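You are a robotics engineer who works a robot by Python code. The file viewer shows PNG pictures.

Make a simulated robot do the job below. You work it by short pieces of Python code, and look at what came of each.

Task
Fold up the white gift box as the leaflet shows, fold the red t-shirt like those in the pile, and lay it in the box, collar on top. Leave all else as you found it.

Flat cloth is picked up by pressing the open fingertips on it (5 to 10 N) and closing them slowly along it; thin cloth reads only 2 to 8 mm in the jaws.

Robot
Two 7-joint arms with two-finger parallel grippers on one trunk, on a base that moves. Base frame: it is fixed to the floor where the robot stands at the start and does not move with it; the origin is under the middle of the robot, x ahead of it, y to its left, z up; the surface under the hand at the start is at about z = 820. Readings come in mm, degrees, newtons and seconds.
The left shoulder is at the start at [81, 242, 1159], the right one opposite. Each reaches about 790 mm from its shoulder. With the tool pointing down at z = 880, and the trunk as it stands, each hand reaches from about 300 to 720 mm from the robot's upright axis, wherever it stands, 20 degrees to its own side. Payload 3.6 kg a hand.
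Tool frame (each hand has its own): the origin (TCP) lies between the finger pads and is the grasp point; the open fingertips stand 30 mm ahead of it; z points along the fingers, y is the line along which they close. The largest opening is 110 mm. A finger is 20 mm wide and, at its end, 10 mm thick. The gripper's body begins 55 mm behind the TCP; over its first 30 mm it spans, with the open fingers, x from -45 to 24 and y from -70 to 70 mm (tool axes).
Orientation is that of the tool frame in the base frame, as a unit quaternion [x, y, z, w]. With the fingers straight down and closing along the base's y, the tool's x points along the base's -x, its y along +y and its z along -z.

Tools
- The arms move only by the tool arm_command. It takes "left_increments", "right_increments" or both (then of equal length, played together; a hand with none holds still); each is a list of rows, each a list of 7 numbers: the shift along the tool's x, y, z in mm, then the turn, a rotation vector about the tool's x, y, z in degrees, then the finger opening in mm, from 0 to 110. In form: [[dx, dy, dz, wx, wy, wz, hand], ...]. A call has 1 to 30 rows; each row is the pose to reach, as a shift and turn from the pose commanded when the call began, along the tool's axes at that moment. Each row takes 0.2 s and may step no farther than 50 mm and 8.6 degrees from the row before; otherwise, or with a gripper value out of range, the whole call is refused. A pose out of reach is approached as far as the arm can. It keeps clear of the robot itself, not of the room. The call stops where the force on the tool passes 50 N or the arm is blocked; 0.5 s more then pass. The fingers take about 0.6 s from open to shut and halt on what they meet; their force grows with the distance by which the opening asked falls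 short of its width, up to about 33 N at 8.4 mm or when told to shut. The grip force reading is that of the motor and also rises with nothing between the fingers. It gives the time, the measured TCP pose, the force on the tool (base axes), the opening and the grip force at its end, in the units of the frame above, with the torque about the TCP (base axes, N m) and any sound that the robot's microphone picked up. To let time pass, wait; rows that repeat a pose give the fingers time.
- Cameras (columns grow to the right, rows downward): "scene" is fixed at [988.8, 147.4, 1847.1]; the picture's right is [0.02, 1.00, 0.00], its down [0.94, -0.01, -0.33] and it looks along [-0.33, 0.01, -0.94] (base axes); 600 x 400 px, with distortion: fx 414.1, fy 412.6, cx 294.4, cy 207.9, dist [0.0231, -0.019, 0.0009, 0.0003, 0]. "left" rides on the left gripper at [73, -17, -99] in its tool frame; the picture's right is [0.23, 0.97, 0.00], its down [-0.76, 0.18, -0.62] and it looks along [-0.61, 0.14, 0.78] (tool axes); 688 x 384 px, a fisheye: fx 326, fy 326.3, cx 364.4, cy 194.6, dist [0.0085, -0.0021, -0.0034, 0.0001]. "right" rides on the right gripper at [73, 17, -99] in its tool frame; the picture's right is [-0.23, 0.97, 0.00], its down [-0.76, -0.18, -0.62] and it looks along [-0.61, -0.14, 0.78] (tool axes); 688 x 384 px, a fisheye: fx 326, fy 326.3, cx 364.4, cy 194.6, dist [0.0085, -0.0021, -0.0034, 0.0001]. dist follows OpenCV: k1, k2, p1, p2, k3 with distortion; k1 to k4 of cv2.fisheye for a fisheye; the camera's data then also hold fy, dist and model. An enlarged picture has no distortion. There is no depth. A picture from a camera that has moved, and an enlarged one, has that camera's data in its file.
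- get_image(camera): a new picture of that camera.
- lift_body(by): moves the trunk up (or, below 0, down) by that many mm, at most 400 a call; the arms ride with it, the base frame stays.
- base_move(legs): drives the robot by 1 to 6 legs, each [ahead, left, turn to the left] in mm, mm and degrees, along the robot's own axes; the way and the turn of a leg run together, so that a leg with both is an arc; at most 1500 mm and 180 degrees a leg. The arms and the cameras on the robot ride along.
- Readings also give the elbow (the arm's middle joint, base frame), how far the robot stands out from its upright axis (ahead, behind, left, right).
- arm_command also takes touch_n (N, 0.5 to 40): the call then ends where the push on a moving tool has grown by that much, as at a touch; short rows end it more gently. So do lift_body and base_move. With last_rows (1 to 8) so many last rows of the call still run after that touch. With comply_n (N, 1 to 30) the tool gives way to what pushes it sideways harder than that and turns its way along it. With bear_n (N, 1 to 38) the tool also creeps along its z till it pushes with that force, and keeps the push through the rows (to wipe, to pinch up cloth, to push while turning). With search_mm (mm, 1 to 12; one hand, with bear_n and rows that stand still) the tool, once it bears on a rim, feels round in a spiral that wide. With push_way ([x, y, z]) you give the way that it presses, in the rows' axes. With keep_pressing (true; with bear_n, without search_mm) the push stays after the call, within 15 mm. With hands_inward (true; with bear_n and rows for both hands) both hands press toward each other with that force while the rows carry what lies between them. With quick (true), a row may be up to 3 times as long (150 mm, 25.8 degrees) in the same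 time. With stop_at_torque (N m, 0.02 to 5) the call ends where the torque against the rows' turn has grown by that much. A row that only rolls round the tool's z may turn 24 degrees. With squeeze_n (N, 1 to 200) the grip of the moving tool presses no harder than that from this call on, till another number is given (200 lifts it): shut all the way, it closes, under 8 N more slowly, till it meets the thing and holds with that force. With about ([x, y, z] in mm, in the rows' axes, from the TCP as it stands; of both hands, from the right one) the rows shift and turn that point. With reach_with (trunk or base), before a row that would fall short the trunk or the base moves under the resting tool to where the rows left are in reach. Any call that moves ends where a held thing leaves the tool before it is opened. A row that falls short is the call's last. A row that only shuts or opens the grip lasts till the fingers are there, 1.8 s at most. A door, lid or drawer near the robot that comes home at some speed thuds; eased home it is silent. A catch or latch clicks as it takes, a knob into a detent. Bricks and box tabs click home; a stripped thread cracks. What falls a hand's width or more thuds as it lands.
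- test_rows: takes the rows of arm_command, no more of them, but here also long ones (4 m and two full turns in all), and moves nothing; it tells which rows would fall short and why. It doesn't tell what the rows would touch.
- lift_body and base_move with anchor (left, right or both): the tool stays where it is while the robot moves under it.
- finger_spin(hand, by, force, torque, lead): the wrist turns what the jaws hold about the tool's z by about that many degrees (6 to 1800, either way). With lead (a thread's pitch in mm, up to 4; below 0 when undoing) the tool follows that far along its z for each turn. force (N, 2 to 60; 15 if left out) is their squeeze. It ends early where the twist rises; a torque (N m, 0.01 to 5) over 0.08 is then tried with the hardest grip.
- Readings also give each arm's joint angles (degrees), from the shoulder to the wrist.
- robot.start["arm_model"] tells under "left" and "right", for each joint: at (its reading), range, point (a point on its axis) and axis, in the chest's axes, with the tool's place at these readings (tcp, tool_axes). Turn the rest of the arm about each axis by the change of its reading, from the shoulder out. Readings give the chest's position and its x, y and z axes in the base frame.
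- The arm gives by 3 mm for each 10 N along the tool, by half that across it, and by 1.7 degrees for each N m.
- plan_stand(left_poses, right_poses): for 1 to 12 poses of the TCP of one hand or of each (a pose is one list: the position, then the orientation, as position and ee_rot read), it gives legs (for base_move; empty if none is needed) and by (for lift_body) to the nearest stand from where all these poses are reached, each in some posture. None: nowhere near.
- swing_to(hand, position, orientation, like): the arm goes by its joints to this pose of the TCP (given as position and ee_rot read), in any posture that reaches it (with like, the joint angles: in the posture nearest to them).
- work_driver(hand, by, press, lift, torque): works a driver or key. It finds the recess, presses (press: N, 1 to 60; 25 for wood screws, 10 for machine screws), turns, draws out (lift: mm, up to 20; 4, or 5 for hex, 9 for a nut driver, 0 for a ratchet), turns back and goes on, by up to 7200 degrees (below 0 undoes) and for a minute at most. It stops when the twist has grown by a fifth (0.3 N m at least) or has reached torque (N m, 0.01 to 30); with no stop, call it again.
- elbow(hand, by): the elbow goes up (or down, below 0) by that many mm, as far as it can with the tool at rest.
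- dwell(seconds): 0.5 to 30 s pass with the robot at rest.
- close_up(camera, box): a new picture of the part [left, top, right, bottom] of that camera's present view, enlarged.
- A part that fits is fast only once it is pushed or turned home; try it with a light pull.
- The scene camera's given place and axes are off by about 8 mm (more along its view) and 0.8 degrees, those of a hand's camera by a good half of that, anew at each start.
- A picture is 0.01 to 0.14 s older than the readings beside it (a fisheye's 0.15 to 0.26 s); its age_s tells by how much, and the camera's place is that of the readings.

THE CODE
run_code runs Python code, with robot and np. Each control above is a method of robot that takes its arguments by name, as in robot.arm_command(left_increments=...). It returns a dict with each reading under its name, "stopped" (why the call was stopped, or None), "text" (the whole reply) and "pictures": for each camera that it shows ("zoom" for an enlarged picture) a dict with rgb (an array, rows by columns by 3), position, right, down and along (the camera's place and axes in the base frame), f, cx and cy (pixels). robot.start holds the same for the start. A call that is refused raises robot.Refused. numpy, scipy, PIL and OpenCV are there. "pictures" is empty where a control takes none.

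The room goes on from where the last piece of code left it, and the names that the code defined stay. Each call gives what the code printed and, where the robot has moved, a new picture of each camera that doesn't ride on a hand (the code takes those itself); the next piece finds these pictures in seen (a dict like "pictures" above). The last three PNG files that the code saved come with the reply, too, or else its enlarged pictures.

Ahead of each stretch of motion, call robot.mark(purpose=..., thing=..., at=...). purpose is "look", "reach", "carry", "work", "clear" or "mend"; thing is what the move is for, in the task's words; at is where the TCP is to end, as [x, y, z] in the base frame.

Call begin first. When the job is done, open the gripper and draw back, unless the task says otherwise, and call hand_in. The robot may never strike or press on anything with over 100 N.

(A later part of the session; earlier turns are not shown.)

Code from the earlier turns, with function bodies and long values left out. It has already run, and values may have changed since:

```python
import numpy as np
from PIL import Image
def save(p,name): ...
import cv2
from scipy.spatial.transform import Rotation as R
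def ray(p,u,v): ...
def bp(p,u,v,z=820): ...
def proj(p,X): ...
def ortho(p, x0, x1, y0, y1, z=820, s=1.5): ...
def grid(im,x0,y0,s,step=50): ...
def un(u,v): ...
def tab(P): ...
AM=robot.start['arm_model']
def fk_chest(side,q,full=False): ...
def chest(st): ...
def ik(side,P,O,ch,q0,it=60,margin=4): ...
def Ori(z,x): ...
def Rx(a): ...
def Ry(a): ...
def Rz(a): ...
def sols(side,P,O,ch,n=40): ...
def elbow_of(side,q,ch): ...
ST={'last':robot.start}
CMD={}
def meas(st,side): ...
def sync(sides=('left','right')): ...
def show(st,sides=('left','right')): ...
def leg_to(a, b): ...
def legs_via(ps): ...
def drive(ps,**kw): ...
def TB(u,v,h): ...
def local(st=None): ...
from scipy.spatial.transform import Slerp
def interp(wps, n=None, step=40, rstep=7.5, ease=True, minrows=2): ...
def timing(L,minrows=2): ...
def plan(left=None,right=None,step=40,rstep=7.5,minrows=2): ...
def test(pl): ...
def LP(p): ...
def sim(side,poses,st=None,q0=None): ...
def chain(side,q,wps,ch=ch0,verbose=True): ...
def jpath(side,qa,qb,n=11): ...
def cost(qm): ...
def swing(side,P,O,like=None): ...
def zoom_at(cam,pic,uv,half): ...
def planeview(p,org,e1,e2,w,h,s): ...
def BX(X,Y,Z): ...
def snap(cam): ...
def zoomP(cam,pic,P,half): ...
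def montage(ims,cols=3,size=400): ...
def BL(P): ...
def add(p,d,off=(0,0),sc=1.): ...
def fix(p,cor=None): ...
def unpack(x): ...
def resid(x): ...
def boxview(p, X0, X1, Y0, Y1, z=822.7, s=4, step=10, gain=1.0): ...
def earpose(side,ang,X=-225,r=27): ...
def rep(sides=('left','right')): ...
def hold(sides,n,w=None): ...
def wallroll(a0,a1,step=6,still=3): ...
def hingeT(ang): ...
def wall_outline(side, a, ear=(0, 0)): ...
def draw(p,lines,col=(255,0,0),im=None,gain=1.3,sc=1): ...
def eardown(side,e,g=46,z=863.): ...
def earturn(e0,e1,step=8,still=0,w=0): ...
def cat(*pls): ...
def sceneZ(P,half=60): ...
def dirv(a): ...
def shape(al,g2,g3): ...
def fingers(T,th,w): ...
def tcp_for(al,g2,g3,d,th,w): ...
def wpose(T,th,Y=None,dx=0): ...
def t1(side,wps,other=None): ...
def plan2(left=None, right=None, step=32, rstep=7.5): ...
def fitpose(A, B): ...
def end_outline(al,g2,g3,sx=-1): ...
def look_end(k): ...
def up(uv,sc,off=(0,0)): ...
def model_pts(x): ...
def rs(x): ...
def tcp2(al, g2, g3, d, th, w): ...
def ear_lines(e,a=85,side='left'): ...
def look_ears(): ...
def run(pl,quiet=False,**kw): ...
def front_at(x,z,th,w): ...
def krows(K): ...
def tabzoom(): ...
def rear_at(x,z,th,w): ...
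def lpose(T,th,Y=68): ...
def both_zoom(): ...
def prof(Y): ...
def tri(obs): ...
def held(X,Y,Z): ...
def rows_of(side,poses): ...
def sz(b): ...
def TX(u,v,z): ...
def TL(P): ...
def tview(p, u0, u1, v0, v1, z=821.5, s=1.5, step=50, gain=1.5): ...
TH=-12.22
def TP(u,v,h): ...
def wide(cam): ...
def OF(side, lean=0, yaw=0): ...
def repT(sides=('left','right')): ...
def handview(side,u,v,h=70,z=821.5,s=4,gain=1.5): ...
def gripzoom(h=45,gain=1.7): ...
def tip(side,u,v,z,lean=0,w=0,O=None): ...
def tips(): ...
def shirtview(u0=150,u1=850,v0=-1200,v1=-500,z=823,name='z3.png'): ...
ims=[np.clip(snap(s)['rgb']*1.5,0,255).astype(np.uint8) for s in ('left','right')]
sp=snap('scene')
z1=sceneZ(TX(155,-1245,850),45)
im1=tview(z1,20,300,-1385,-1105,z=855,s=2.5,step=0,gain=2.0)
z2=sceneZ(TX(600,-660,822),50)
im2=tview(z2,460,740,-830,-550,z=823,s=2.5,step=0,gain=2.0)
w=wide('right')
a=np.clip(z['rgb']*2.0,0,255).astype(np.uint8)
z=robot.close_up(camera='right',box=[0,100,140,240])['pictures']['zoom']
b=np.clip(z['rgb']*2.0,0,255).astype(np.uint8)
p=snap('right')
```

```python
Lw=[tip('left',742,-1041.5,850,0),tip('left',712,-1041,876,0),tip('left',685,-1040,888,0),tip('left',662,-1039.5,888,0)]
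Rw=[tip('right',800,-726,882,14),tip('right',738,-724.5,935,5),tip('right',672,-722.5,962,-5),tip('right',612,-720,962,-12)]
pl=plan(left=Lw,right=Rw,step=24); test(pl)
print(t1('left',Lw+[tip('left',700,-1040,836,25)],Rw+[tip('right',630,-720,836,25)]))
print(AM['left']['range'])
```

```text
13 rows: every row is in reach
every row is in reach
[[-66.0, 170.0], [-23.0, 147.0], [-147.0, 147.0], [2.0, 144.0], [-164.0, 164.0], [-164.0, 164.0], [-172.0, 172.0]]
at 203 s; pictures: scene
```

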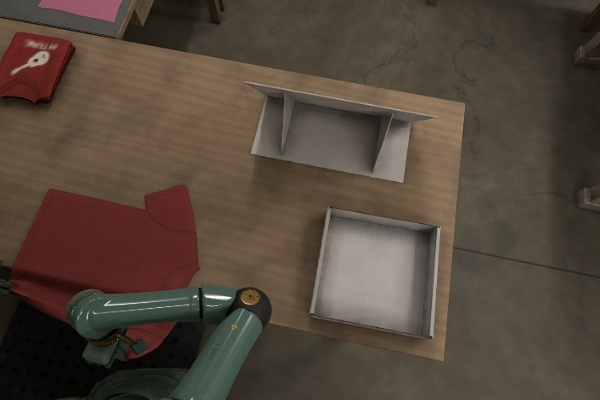

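```python
Lw=[tip('left',742,-1041.5,850,0),tip('left',712,-1041,876,0),tip('left',685,-1040,888,0),tip('left',662,-1039.5,888,0)]
Rw=[tip('right',800,-724,882,14),tip('right',738,-722,935,5),tip('right',672,-723,962,-5),tip('right',612,-725,962,-12)]
pl=plan(left=Lw,right=Rw,step=24)
print([round(float(np.linalg.norm(a[0]+30*a[1][:,2]-b[0]-30*b[1][:,2])),0) for a,b in zip(pl['left'],pl['right'])])
robot.mark(purpose='work',thing='red t-shirt: fold the near side in',at=Rw[-1][0].tolist())
st=run(pl); print(tips())
zz=shirtview(300,1000,-1250,-550)
ims=[np.clip(snap(s)['rgb']*1.6,0,255).astype(np.uint8) for s in ('left','right')]
Image.fromarray(cv2.resize(np.vstack(ims),None,fx=1.5,fy=1.5,interpolation=cv2.INTER_CUBIC)).save('z1.png')
```

```text
[326.0, 325.0, 325.0, 324.0, 324.0, 325.0, 326.0, 325.0, 325.0, 326.0, 326.0, 326.0, 327.0]
t 207.1 stopped: None | base [1245.9, -339.6, 179.3]
  left [750.5, -502.2, 918.3] F [0.2, 0.0, 0.8] T [0.02, 0.05, 0.03] w 5.1 g 6.8 q [66, 39, -56, 106, 117, -132, 2]
  right [773.3, -186.1, 994.0] F [0.0, 0.0, 0.1] T [-0.01, -0.05, 0.0] w 3.5 g 33.0 q [91, 30, -75, 115, 124, -134, 51]
  >> left joints allow a turn about the tool's z of: [190.0, -180.0]
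  >> right joints allow a turn about the tool's z of: [140.0, -230.0]
  >> stops so far: 1
{'left': array([  664.52708568, -1039.60275025,   888.30030001]), 'right': array([ 613.60069349, -725.59313097,  964.69654534])}
at 207 s; pictures: scene, z3.png, z1.png
```

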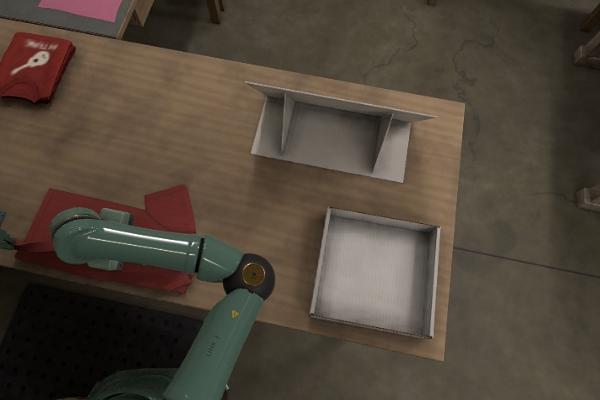

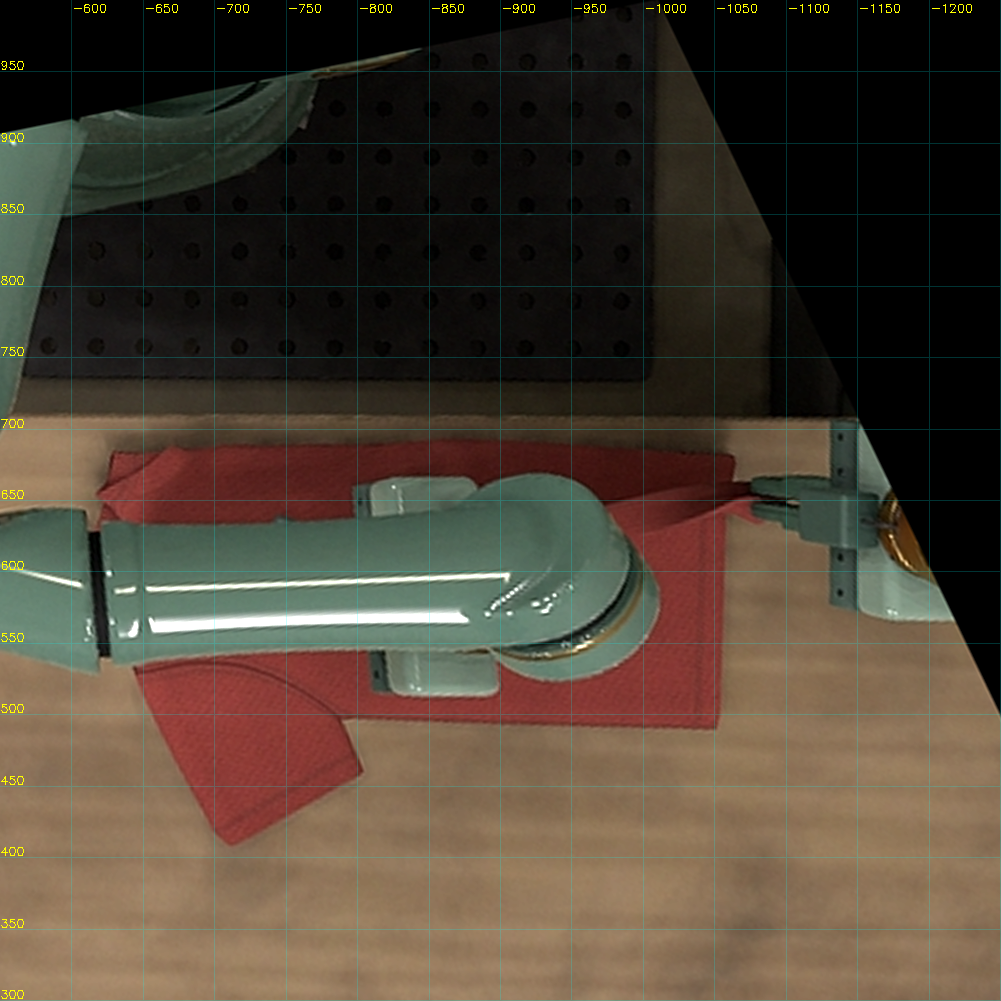

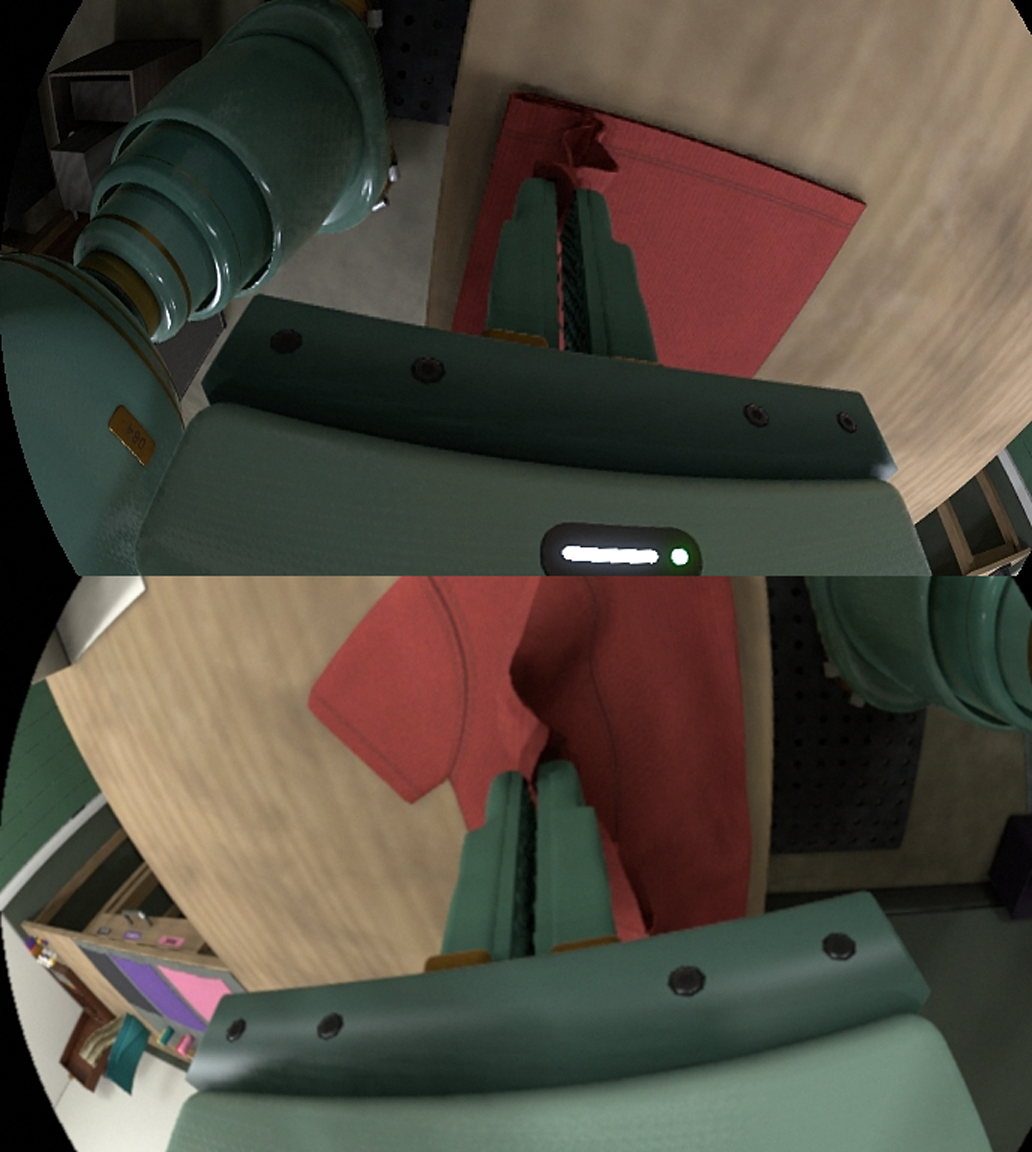

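```python
p=snap('right'); print(proj(fix(p),np.array([TX(670,-640,830),TX(660,-680,835)])))
z=robot.close_up(camera='right',box=[340,0,500,90])['pictures']['zoom']; z['cam']='right'; z['pose']=p['pose']; a=np.clip(z['rgb']*2.2,0,255).astype(np.uint8)
w=wide('right'); b=np.clip(w['rgb']*2.0,0,255).astype(np.uint8)
Image.fromarray(np.hstack([a,b])).save('z1.png')
z2=sceneZ(TX(660,-700,822),30); Image.fromarray(tview(z2,600,740,-830,-590,z=826,s=5,step=10,gain=2.2)).save('z2.png')
Image.fromarray(tview(w,560,720,-800,-580,z=826,s=5,step=10,gain=2.2)).save('z3.png')
```

```text
[[448.69179631 -56.79141013]
 [444.71060362  -3.65982022]]
at 207 s; pictures: z1.png, z2.png, z3.png
```

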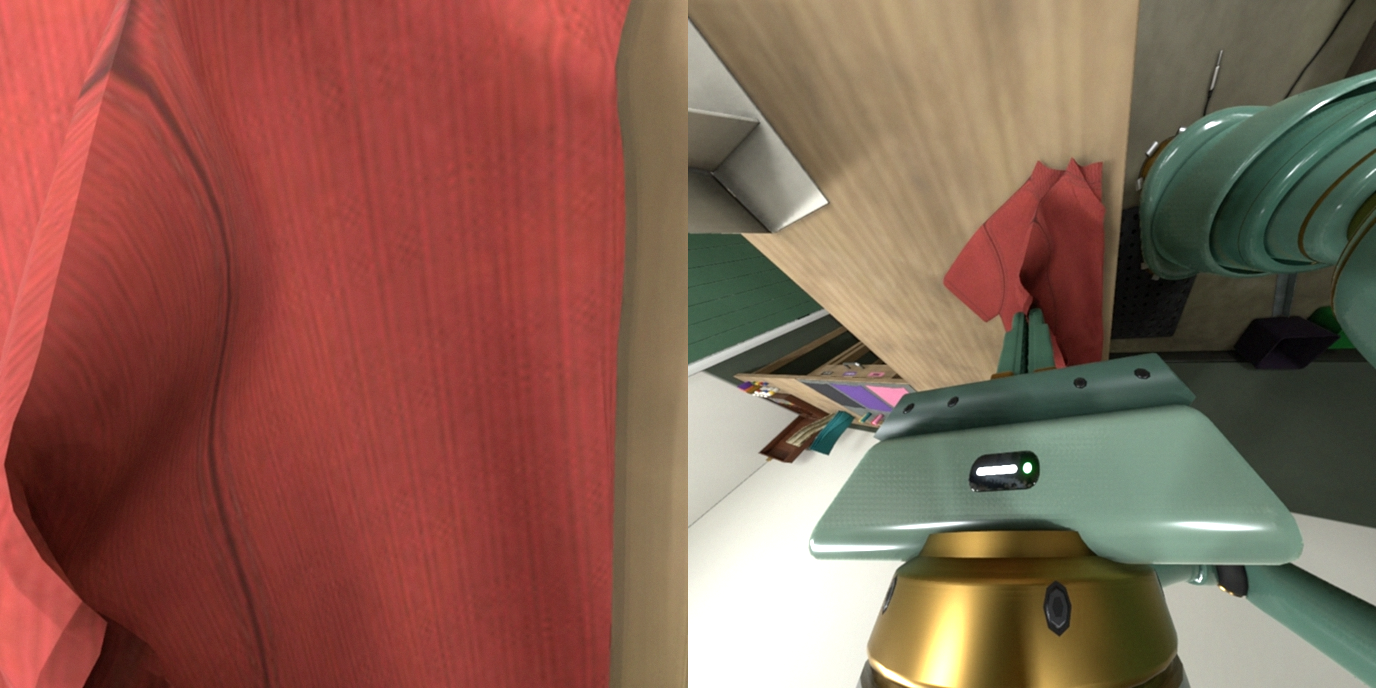

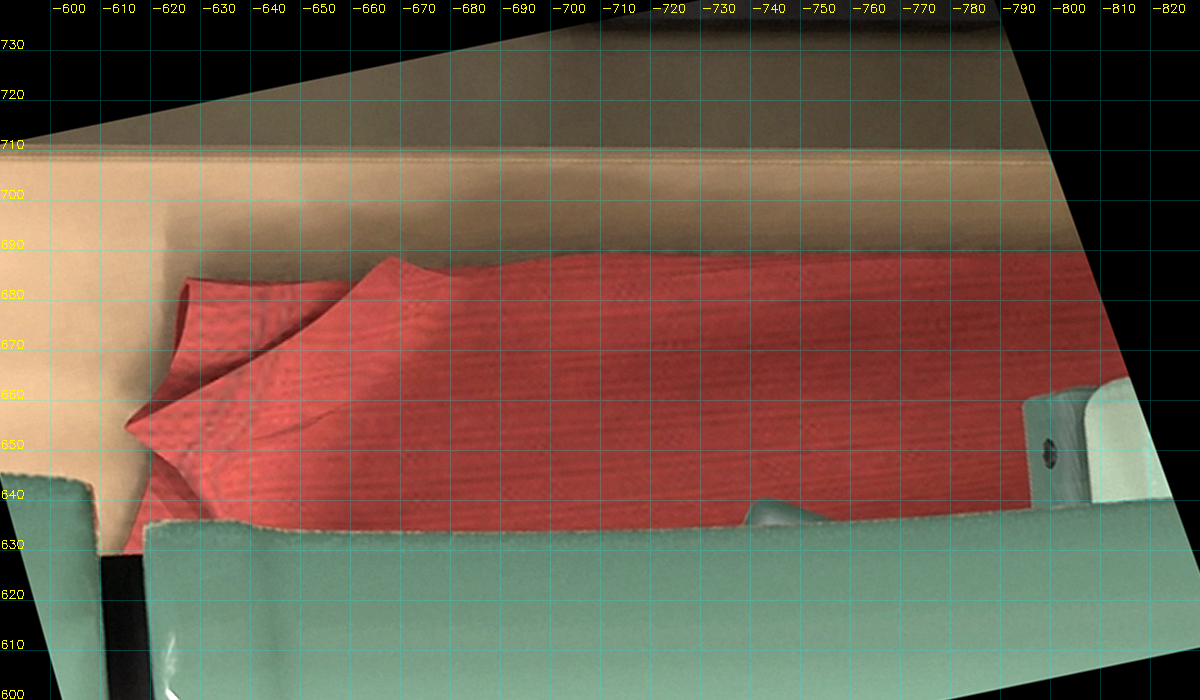

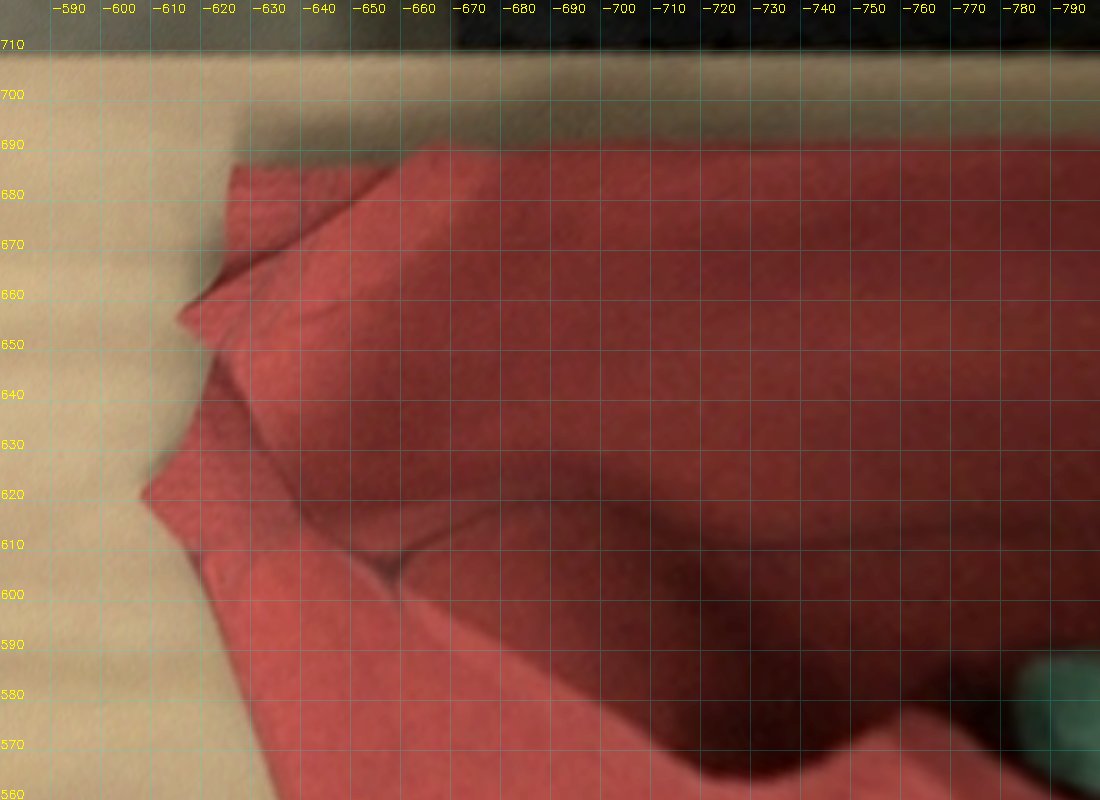

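```python
st=ST['last']; b=st['robot x, y, heading']; print(TL(np.array([b[0],b[1],0])),b[2]-TH)
def chest_at(u,v,h,dz=0,st=None):
    st=st or ST['last']; b=st['robot x, y, heading']; t=TP(u,v,h)
    cp=np.array(st['chest position']); cR=np.array(st['chest axes']).T
    Q=Rz(t[2]-b[2]); return (Q@(cp-np.array([b[0],b[1],0]))+np.array([t[0],t[1],dz]),Q@cR)
def ikpath(side,wps,ch,q0=None,pr=True):
    q=np.array(ST['last'][side+'_joint angles'] if q0 is None else q0,float); out=[]
    for w in wps:
        q,e,er=ik(side,w[0],w[1],ch,q,it=120); out.append((q.copy(),e,er))
        if pr: print(side,TL(w[0]+30*w[1][:,2]).round(),q.round().astype(int).tolist(),round(e,1),round(er,1))
    return out
ch=chest_at(1010,-770,-168.5)
_=ikpath('right',[tuple(CMD['right'])]+[tip('right',u,-722,826,l) for u,l in ((465,10),(402,10),(402,0),(380,0),(570,20),(650,-20))],ch)
_=ikpath('left',[tuple(CMD['left'])]+[tip('left',u,-1036,826,l) for u,l in ((515,10),(460,10),(460,0),(640,20),(560,-20))],ch)
```

```text
[1114.40756044 -775.77200527    0.        ] 191.52
right [ 612. -725.  962.] [98, 27, -84, 132, 127, -128, 71] 0.0 0.0
right [ 465. -722.  826.] [74, 23, -70, 80, 116, -125, 18] 0.0 0.0
right [ 402. -722.  826.] [77, 15, -66, 58, 111, -124, 3] 0.0 0.0
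right [ 402. -722.  826.] [75, 20, -68, 72, 102, -117, 8] 0.0 0.0
right [ 380. -722.  826.] [77, 17, -68, 64, 100, -116, 2] 0.0 0.0
right [ 570. -722.  826.] [72, 28, -75, 97, 127, -124, 32] 0.0 0.0
right [ 650. -722.  826.] [75, 24, -99, 136, 94, -135, 82] 0.0 0.0
left [  662. -1040.   888.] [60, 54, -56, 129, 117, -127, 9] 0.0 0.0
left [  515. -1036.   826.] [67, 27, -59, 78, 113, -131, -12] 0.0 0.0
left [  460. -1036.   826.] [73, 16, -57, 56, 105, -128, -25] 0.0 0.0
left [  460. -1036.   826.] [68, 23, -56, 72, 98, -119, -24] 0.0 0.0
left [  640. -1036.   826.] [65, 42, -68, 102, 128, -133, 4] 0.0 0.0
left [  560. -1036.   826.] [44, 44, -48, 118, 76, -106, -14] 0.0 0.0
at 207 s; pictures: none, as the robot has not moved
```

```python
robot.mark(purpose='mend',thing='red t-shirt: slide it back from the table edge',at=tip('right',402,-722,826,10)[0].tolist())
st=drive([TP(1010,-770,-168.5)],anchor='both'); print(tips()); b=st['robot x, y, heading']; print(TL(np.array([b[0],b[1],0])),b[2]-TH, st['chest position'],st['chest axes'])
zz=shirtview(300,1000,-1250,-550)
```

```text
[[101.2, -26.5, -0.02]]
t 210.2 stopped: None | base [1142.9, -313.4, 179.5]
  left [749.2, -500.0, 916.7] F [-0.4, 0.0, 0.6] T [-0.02, 0.0, -0.03] w 5.1 g 7.3 q [60, 56, -57, 133, 116, -125, 10]
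  right [773.3, -187.2, 994.8] F [0.7, -0.5, -1.0] T [0.0, -0.03, 0.02] w 3.5 g 33.2 q [100, 25, -84, 135, 129, -128, 75]
  >> stops so far: 1
{'left': array([  663.03501622, -1037.61637328,   886.7003001 ]), 'right': array([ 614.02505052, -726.8926011 ,  965.45461545])}
[1008.19567907 -771.96723758    0.        ] 191.72 [1056.2, -266.5, 1166.1] [[-0.9812, 0.003, -0.1928], [-0.0103, -0.9993, 0.0367], [-0.1926, 0.0379, 0.9805]]
at 210 s; pictures: scene, z3.png
```

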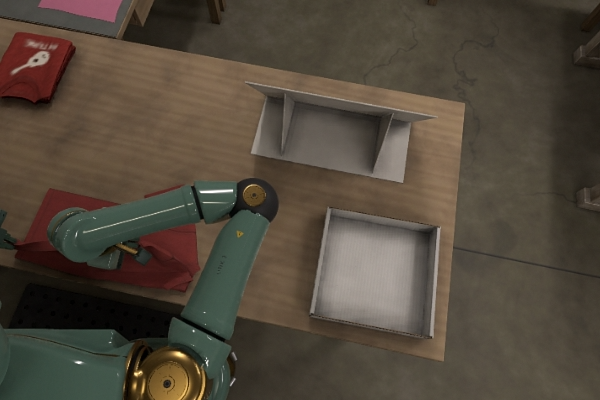

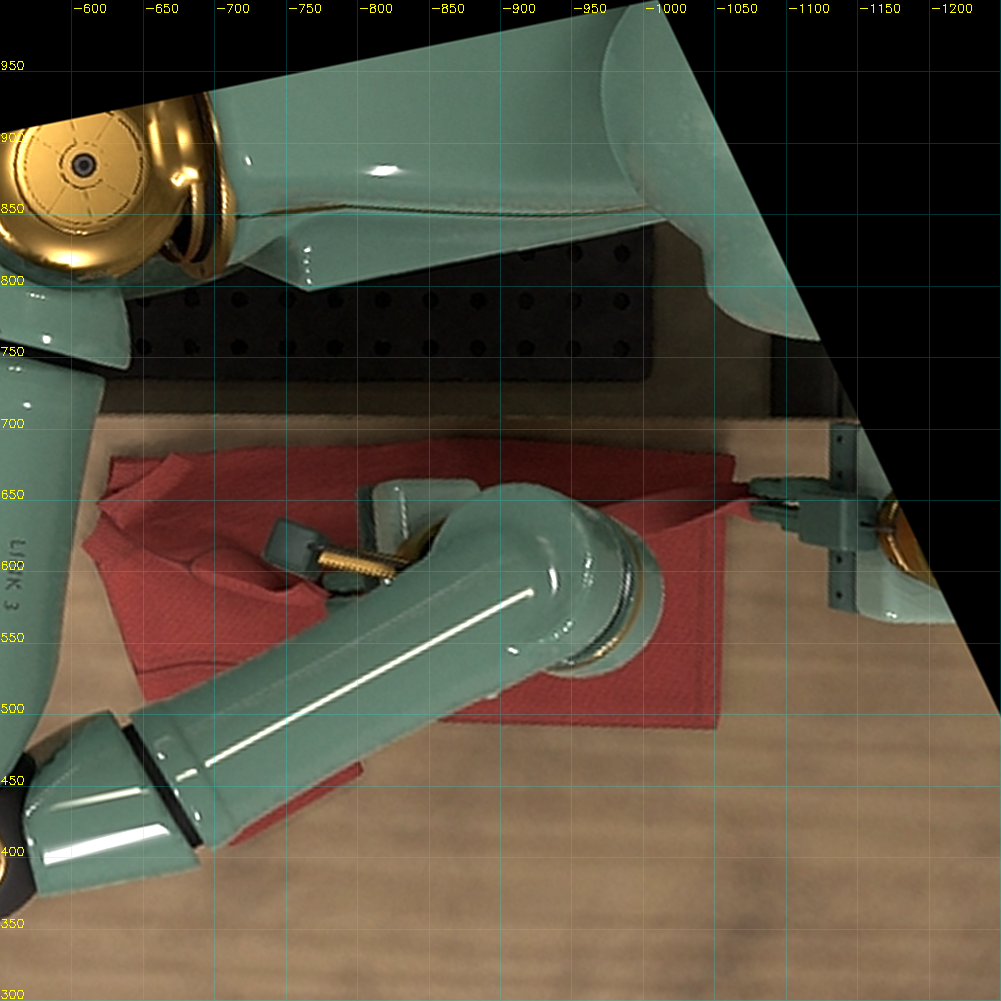

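```python
Lw=[tip('left',620,-1038,878,3),tip('left',565,-1036,856,7),tip('left',517,-1035,835,10)]
Rw=[tip('right',560,-722,935,-4),tip('right',505,-718,885,4),tip('right',465,-716,835,10)]
pl=plan(left=Lw,right=Rw,step=26); test(pl)
st=run(pl); print(tips())
zz=shirtview(300,1000,-1250,-550)
ims=[np.clip(snap(s)['rgb']*1.6,0,255).astype(np.uint8) for s in ('left','right')]
Image.fromarray(cv2.resize(np.vstack(ims),None,fx=1.5,fy=1.5,interpolation=cv2.INTER_CUBIC)).save('z1.png'); repT()
```

```text
10 rows: every row is in reach
t 213.7 stopped: None | base [1143.0, -313.5, 179.5]
  left [600.7, -466.8, 866.3] F [-0.2, -0.2, -0.4] T [0.0, 0.01, 0.0] w 4.9 g 7.2 q [68, 30, -60, 85, 116, -132, -7]
  right [618.6, -139.8, 864.5] F [0.1, 0.0, -1.1] T [-0.01, 0.04, 0.01] w 3.5 g 33.2 q [74, 26, -70, 87, 118, -126, 23]
  >> left joints allow a turn about the tool's z of: [180.0, -190.0]
  >> right joints allow a turn about the tool's z of: [170.0, -200.0]
  >> stops so far: 1
{'left': array([  515.92200021, -1036.53198636,   836.74938833]), 'right': array([ 464.08181998, -713.207712  ,  834.92848485])}
   left table [  510.8 -1036.7   866.3] cmd [  511.8 -1035.    864.5] rot err [ 0.3  0.1 -0.1] F [-0.2 -0.2 -0.4] w 4.9 g 7.2 elbow [  763. -1204.  1024.]
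   right table [ 459.  -713.3  864.5] cmd [ 459.8 -716.   864.5] rot err [ 0.1  0.3 -0.1] F [ 0.1  0.  -1.1] w 3.5 g 33.2 elbow [ 597. -492. 1042.]
at 214 s; pictures: scene, z3.png, z1.png
```

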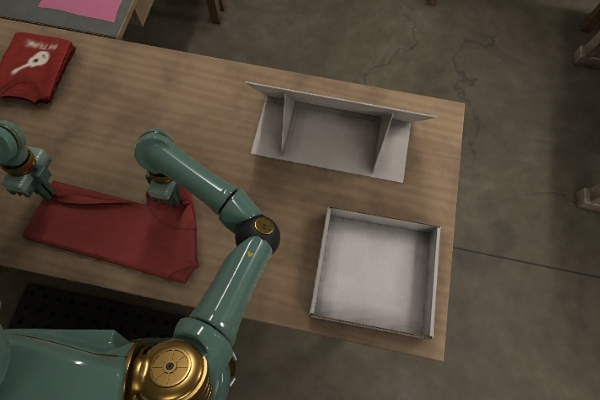

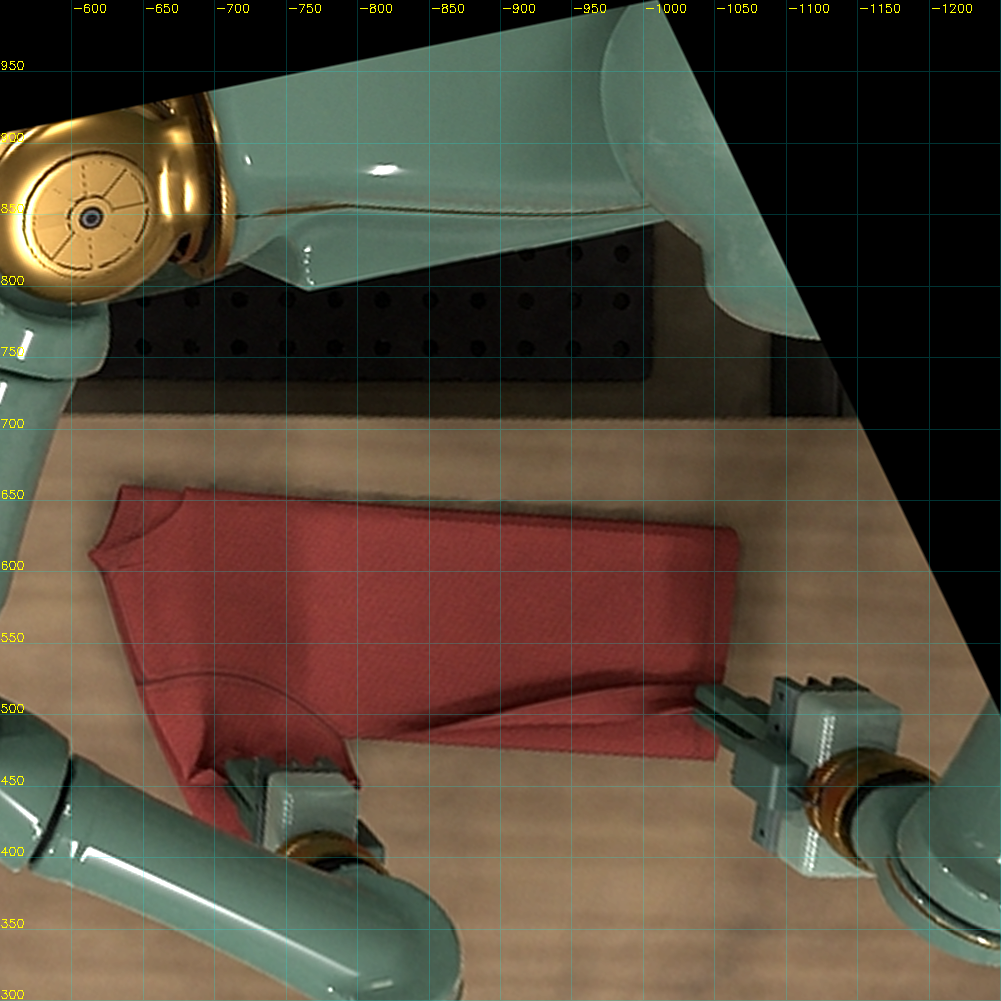

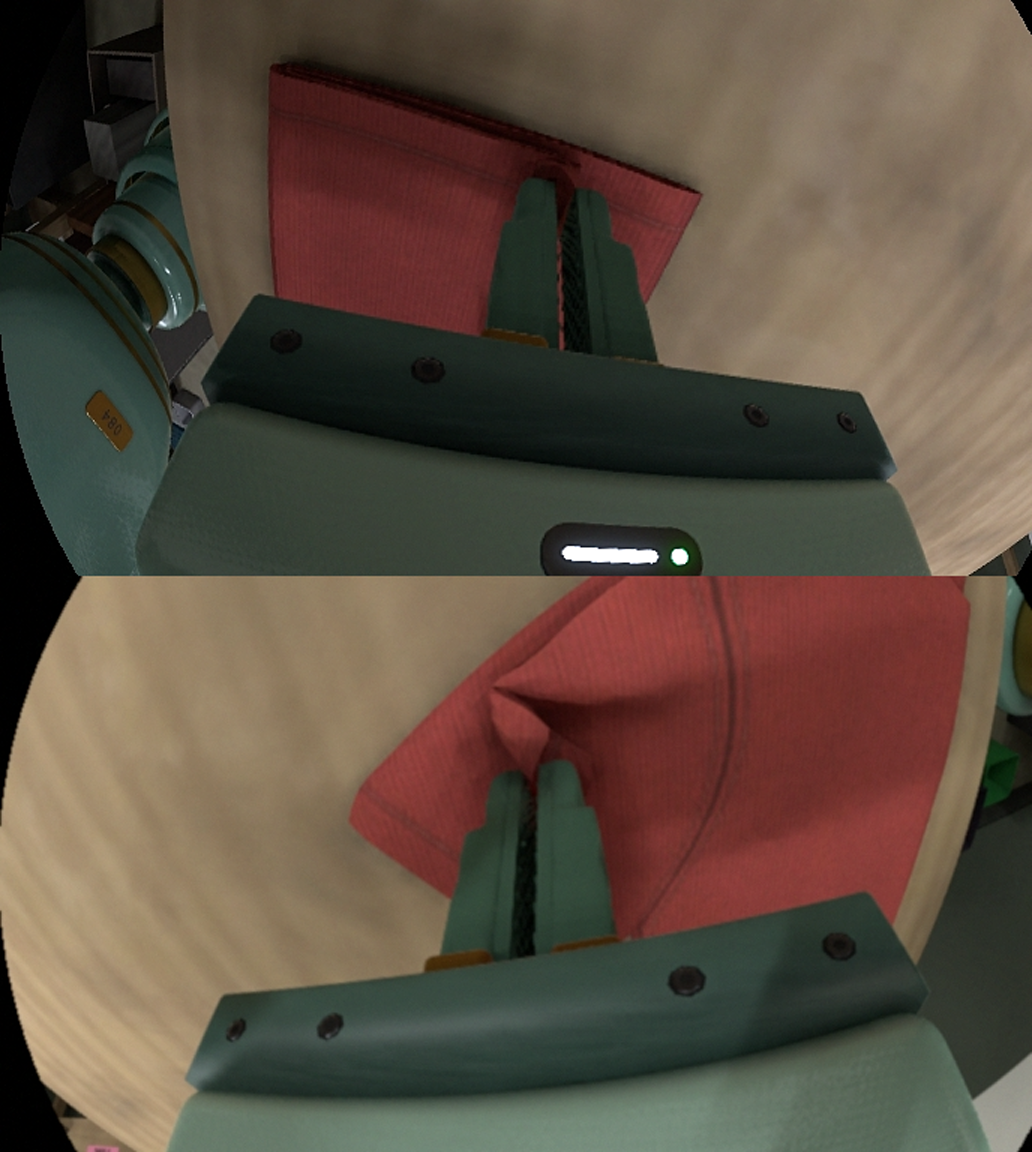

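```python
pl=plan(left=[tip('left',516,-1036.5,829,10)],right=[tip('right',464,-713.5,828,10)],step=10)
pl=cat(pl,{s:[pl[s][-1]]*3 for s in pl}) if False else {s:pl[s]+[pl[s][-1]]*3 for s in pl}
st=run(pl,bear_n=3.5); T=tips(); print(T); repT()
Lw=[tip('left',481,-1036.5,T['left'][2],10)]; Rw=[tip('right',406,-718,T['right'][2],10)]
pl=plan(left=Lw,right=Rw,step=9)
st=run(pl,bear_n=3.5); print(tips()); repT()
zz=shirtview(300,1000,-1250,-550)
ims=[np.clip(snap(s)['rgb']*1.6,0,255).astype(np.uint8) for s in ('left','right')]
Image.fromarray(cv2.resize(np.vstack(ims),None,fx=1.5,fy=1.5,interpolation=cv2.INTER_CUBIC)).save('z1.png')
```

```text
resync left err 2.2 0.3
  resync right err 2.1 0.3
t 215.0 stopped: None | base [1143.1, -313.5, 179.5]
  left [600.9, -467.0, 856.4] F [0.1, 0.8, 2.0] T [0.02, 0.0, 0.03] w 4.6 g 6.9 q [66, 30, -59, 84, 114, -131, -9]
  right [618.7, -138.4, 856.2] F [0.2, -1.1, 1.8] T [-0.06, 0.02, -0.03] w 3.5 g 33.2 q [73, 26, -69, 86, 117, -126, 22]
  >> left joints allow a turn about the tool's z of: [180.0, -190.0]
  >> right joints allow a turn about the tool's z of: [170.0, -200.0]
  >> stops so far: 1
{'left': array([  516.16310527, -1036.68909156,   826.84995015]), 'right': array([ 464.13493389, -711.79560994,  826.67265177])}
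   left table [  511.  -1036.8   856.4] cmd [  511.  -1036.8   856.4] rot err [ 0. -0.  0.] F [0.1 0.4 1.1] w 4.6 g 6.9 elbow [  764. -1202.  1012.]
   right table [ 458.8 -711.9  856.2] cmd [ 458.8 -711.9  856.2] rot err [ 0. -0. -0.] F [ 0.5 -1.2  3.2] w 3.5 g 33.2 elbow [ 595. -491. 1035.]
  resync left err 1.8 0.3
  resync right err 1.1 0.8
t 217.1 stopped: None | base [1143.1, -313.5, 179.5]
  left [567.5, -458.3, 855.2] F [1.4, 0.4, 5.8] T [-0.02, -0.1, 0.01] w 4.6 g 7.4 q [69, 24, -58, 72, 111, -131, -15]
  right [561.1, -131.5, 855.4] F [1.2, -1.0, 5.2] T [-0.02, -0.08, -0.01] w 3.5 g 32.9 q [76, 19, -66, 67, 113, -126, 9]
  >> left joints allow a turn about the tool's z of: [160.0, -200.0]
  >> right joints allow a turn about the tool's z of: [180.0, -170.0]
  >> stops so far: 1
{'left': array([  481.82620786, -1035.43776975,   825.67603459]), 'right': array([ 406.32465059, -717.46389137,  825.86297983])}
   left table [  476.5 -1035.4   855.2] cmd [  476.5 -1035.4   855.2] rot err [0. 0. 0.] F [1.3 0.7 5.8] w 4.6 g 7.4 elbow [  743. -1174.  1022.]
   right table [ 401.1 -717.3  855.4] cmd [ 401.1 -717.3  855.4] rot err [-0.  0. -0.] F [ 1.4 -0.7  5.2] w 3.5 g 32.9 elbow [ 589. -535. 1045.]
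at 217 s; pictures: scene, z3.png, z1.png
```

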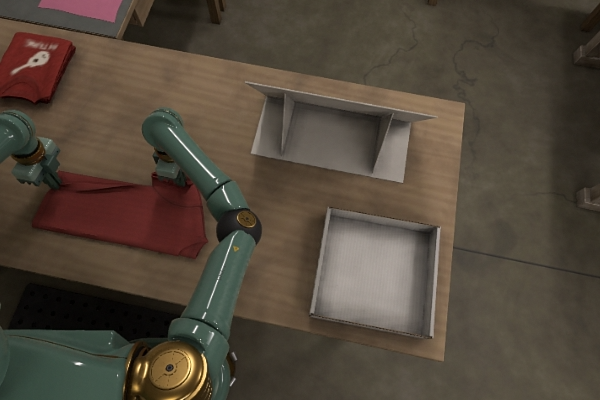

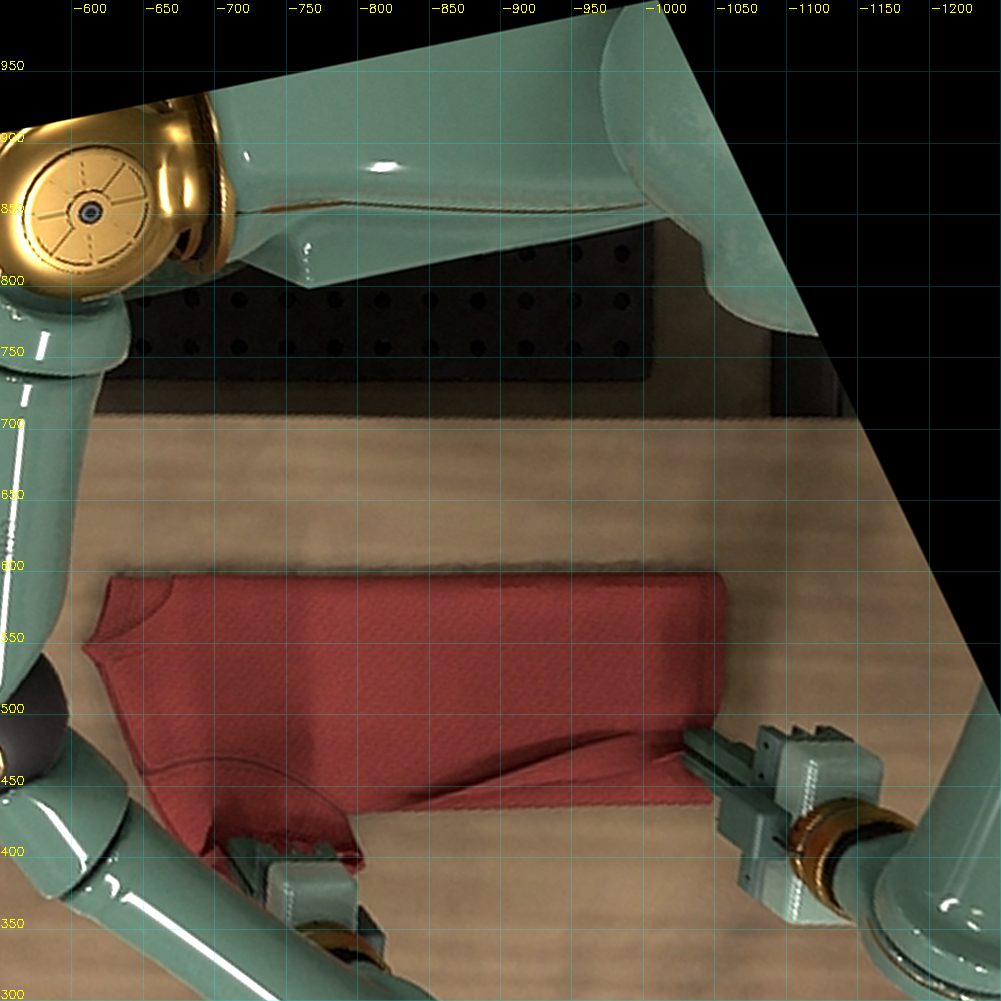

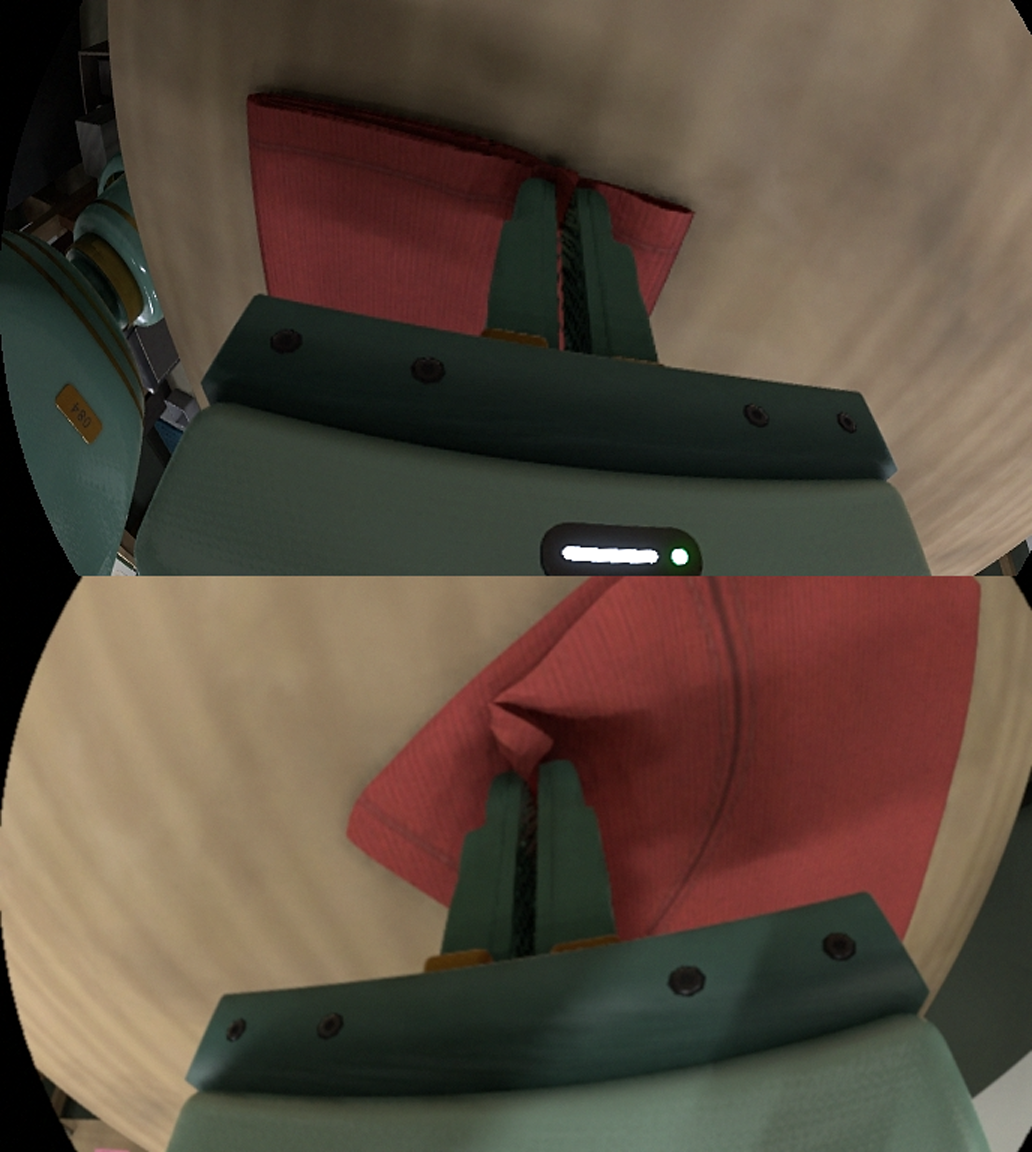

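```python
pL=snap('left'); pR=snap('right')
print('far hem corner',TL(bp(fix(pL),461,141,822.5)),'fold at hem',TL(bp(fix(pL),166,64,825)))
print('sleeve tip',TL(bp(fix(pR),232,169,822.5)),'fold',TL(bp(fix(pR),645,100,825)))
def plan_sync(left,right,step=30,rstep=7.5,minrows=2):
    W={'left':[tuple(CMD['left'])]+list(left),'right':[tuple(CMD['right'])]+list(right)}; n=len(W['left']); assert n==len(W['right'])
    L=[0.]
    for i in range(n-1):
        d=max(max(np.linalg.norm(np.array(w[i+1][0])-np.array(w[i][0]))/step,np.degrees(R.from_matrix(w[i+1][1]@w[i][1].T).magnitude())/rstep,abs(w[i+1][2]-w[i][2])/45,1e-3) for w in W.values())
        L.append(L[-1]+d)
    L=np.array(L); ss=timing(L[-1],minrows)*L[-1]; ss[-1]=L[-1]; out={}
    for s,w in W.items():
        Ps=np.array([x[0] for x in w],float); sl=Slerp(L,R.from_matrix([x[1] for x in w])); ws=[x[2] for x in w]
        out[s]=[(np.array([np.interp(t,L,Ps[:,i]) for i in range(3)]),sl(min(t,L[-1])).as_matrix(),float(np.interp(t,L,ws))) for t in ss]
    return out
Z=823
Lw=[tip('left',u,-1036,Z+h,l) for u,h,l in ((496,30,8),(535,74,6),(578,110,8),(610,119,12),(660,70,16),(707,27,20))]
Rw=[tip('right',u,-720,Z+h,l) for u,h,l in ((428,48,8),(490,125,6),(560,185,10),(610,200,16),(660,155,22),(707,110,25))]
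pl=plan_sync(Lw,Rw,step=30); test(pl)
print([round(float(np.linalg.norm(a[0]+30*a[1][:,2]-b[0]-30*b[1][:,2])),0) for a,b in zip(pl['left'],pl['right'])])
ch=chest_at(1008.2,-772,-168.3); _=ikpath('right',Rw,ch); _=ikpath('left',Lw,ch)
```

```text
far hem corner [  441.36604321 -1048.86947576   822.5       ] fold at hem [  602.37272038 -1050.44927464   825.        ]
sleeve tip [ 345.76858902 -711.37879612  822.5       ] fold [ 607.29735961 -736.19617685  825.        ]
16 rows: every row is in reach
[326.0, 324.0, 323.0, 323.0, 323.0, 323.0, 324.0, 324.0, 325.0, 326.0, 326.0, 327.0, 327.0, 327.0, 327.0, 327.0]
right [ 428. -720.  871.] [80, 23, -69, 79, 121, -129, 20] 0.0 0.0
right [ 490. -720.  948.] [92, 29, -76, 99, 135, -130, 38] 0.0 0.0
right [ 560. -720. 1008.] [103, 31, -80, 110, 150, -126, 48] 0.0 0.0
right [ 610. -720. 1023.] [106, 31, -82, 115, 156, -121, 51] 0.0 0.0
right [ 660. -720.  978.] [99, 31, -83, 122, 150, -113, 52] 0.0 0.0
right [ 707. -720.  933.] [91, 31, -86, 129, 141, -107, 54] 0.0 0.0
left [  496. -1036.   853.] [71, 29, -60, 82, 116, -131, -9] 0.0 0.0
left [  535. -1036.   897.] [75, 38, -64, 98, 124, -131, 1] 0.0 0.0
left [  578. -1036.   933.] [82, 45, -69, 108, 134, -131, 8] 0.0 0.0
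left [  610. -1036.   942.] [86, 48, -74, 112, 141, -130, 10] 0.0 0.0
left [  660. -1036.   893.] [79, 52, -76, 119, 134, -125, 9] 0.0 0.0
left [  707. -1036.   850.] [72, 54, -79, 123, 128, -121, 8] 0.0 0.0
at 217 s; pictures: scene
```

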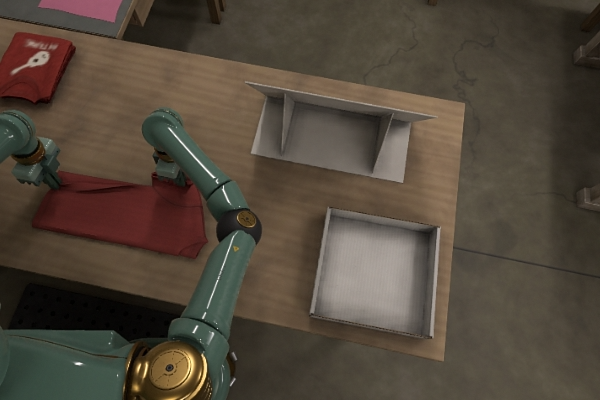

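```python
robot.mark(purpose='work',thing='red t-shirt: fold the near side in',at=tip('right',586,-720,831,20)[0].tolist())
st=run(pl); print(tips()); repT()
zz=shirtview(300,1000,-1250,-550)
ims=[np.clip(snap(s)['rgb']*1.6,0,255).astype(np.uint8) for s in ('left','right')]
Image.fromarray(cv2.resize(np.vstack(ims),None,fx=1.5,fy=1.5,interpolation=cv2.INTER_CUBIC)).save('z1.png')
w=wide('right'); Image.fromarray(np.clip(w['rgb']*1.6,0,255).astype(np.uint8)).save('z2.png')
```

```text
resync left err 5.7 0.4
  resync right err 7.4 0.8
t 221.6 stopped: None | base [1143.1, -313.5, 179.5]
  left [782.2, -507.4, 872.8] F [0.0, -0.6, -0.1] T [0.01, 0.03, -0.01] w 4.5 g 6.9 q [64, 54, -71, 123, 128, -127, 10]
  right [847.3, -200.5, 954.2] F [-0.1, -0.3, -0.1] T [0.0, 0.02, -0.04] w 2.8 g 32.7 q [86, 29, -82, 129, 140, -112, 60]
  >> left joints allow a turn about the tool's z of: [210.0, -190.0]
  >> right joints allow a turn about the tool's z of: [180.0, -250.0]
  >> stops so far: 1
{'left': array([  706.81799719, -1037.85454001,   844.5465008 ]), 'right': array([ 707.85212926, -724.14175967,  926.90807784])}
   left table [  696.7 -1037.9   872.8] cmd [  696.7 -1037.9   872.8] rot err [-0.  0. -0.] F [ 0.1 -0.6 -0.1] w 4.5 g 6.9 elbow [  849. -1286.  1047.]
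   right table [ 695.4 -724.2  954.2] cmd [ 695.4 -724.2  954.2] rot err [-0. -0. -0.] F [-0.  -0.3 -0.1] w 2.8 g 32.7 elbow [ 581. -483. 1090.]
at 222 s; pictures: scene, z3.png, z1.png, z2.png
```

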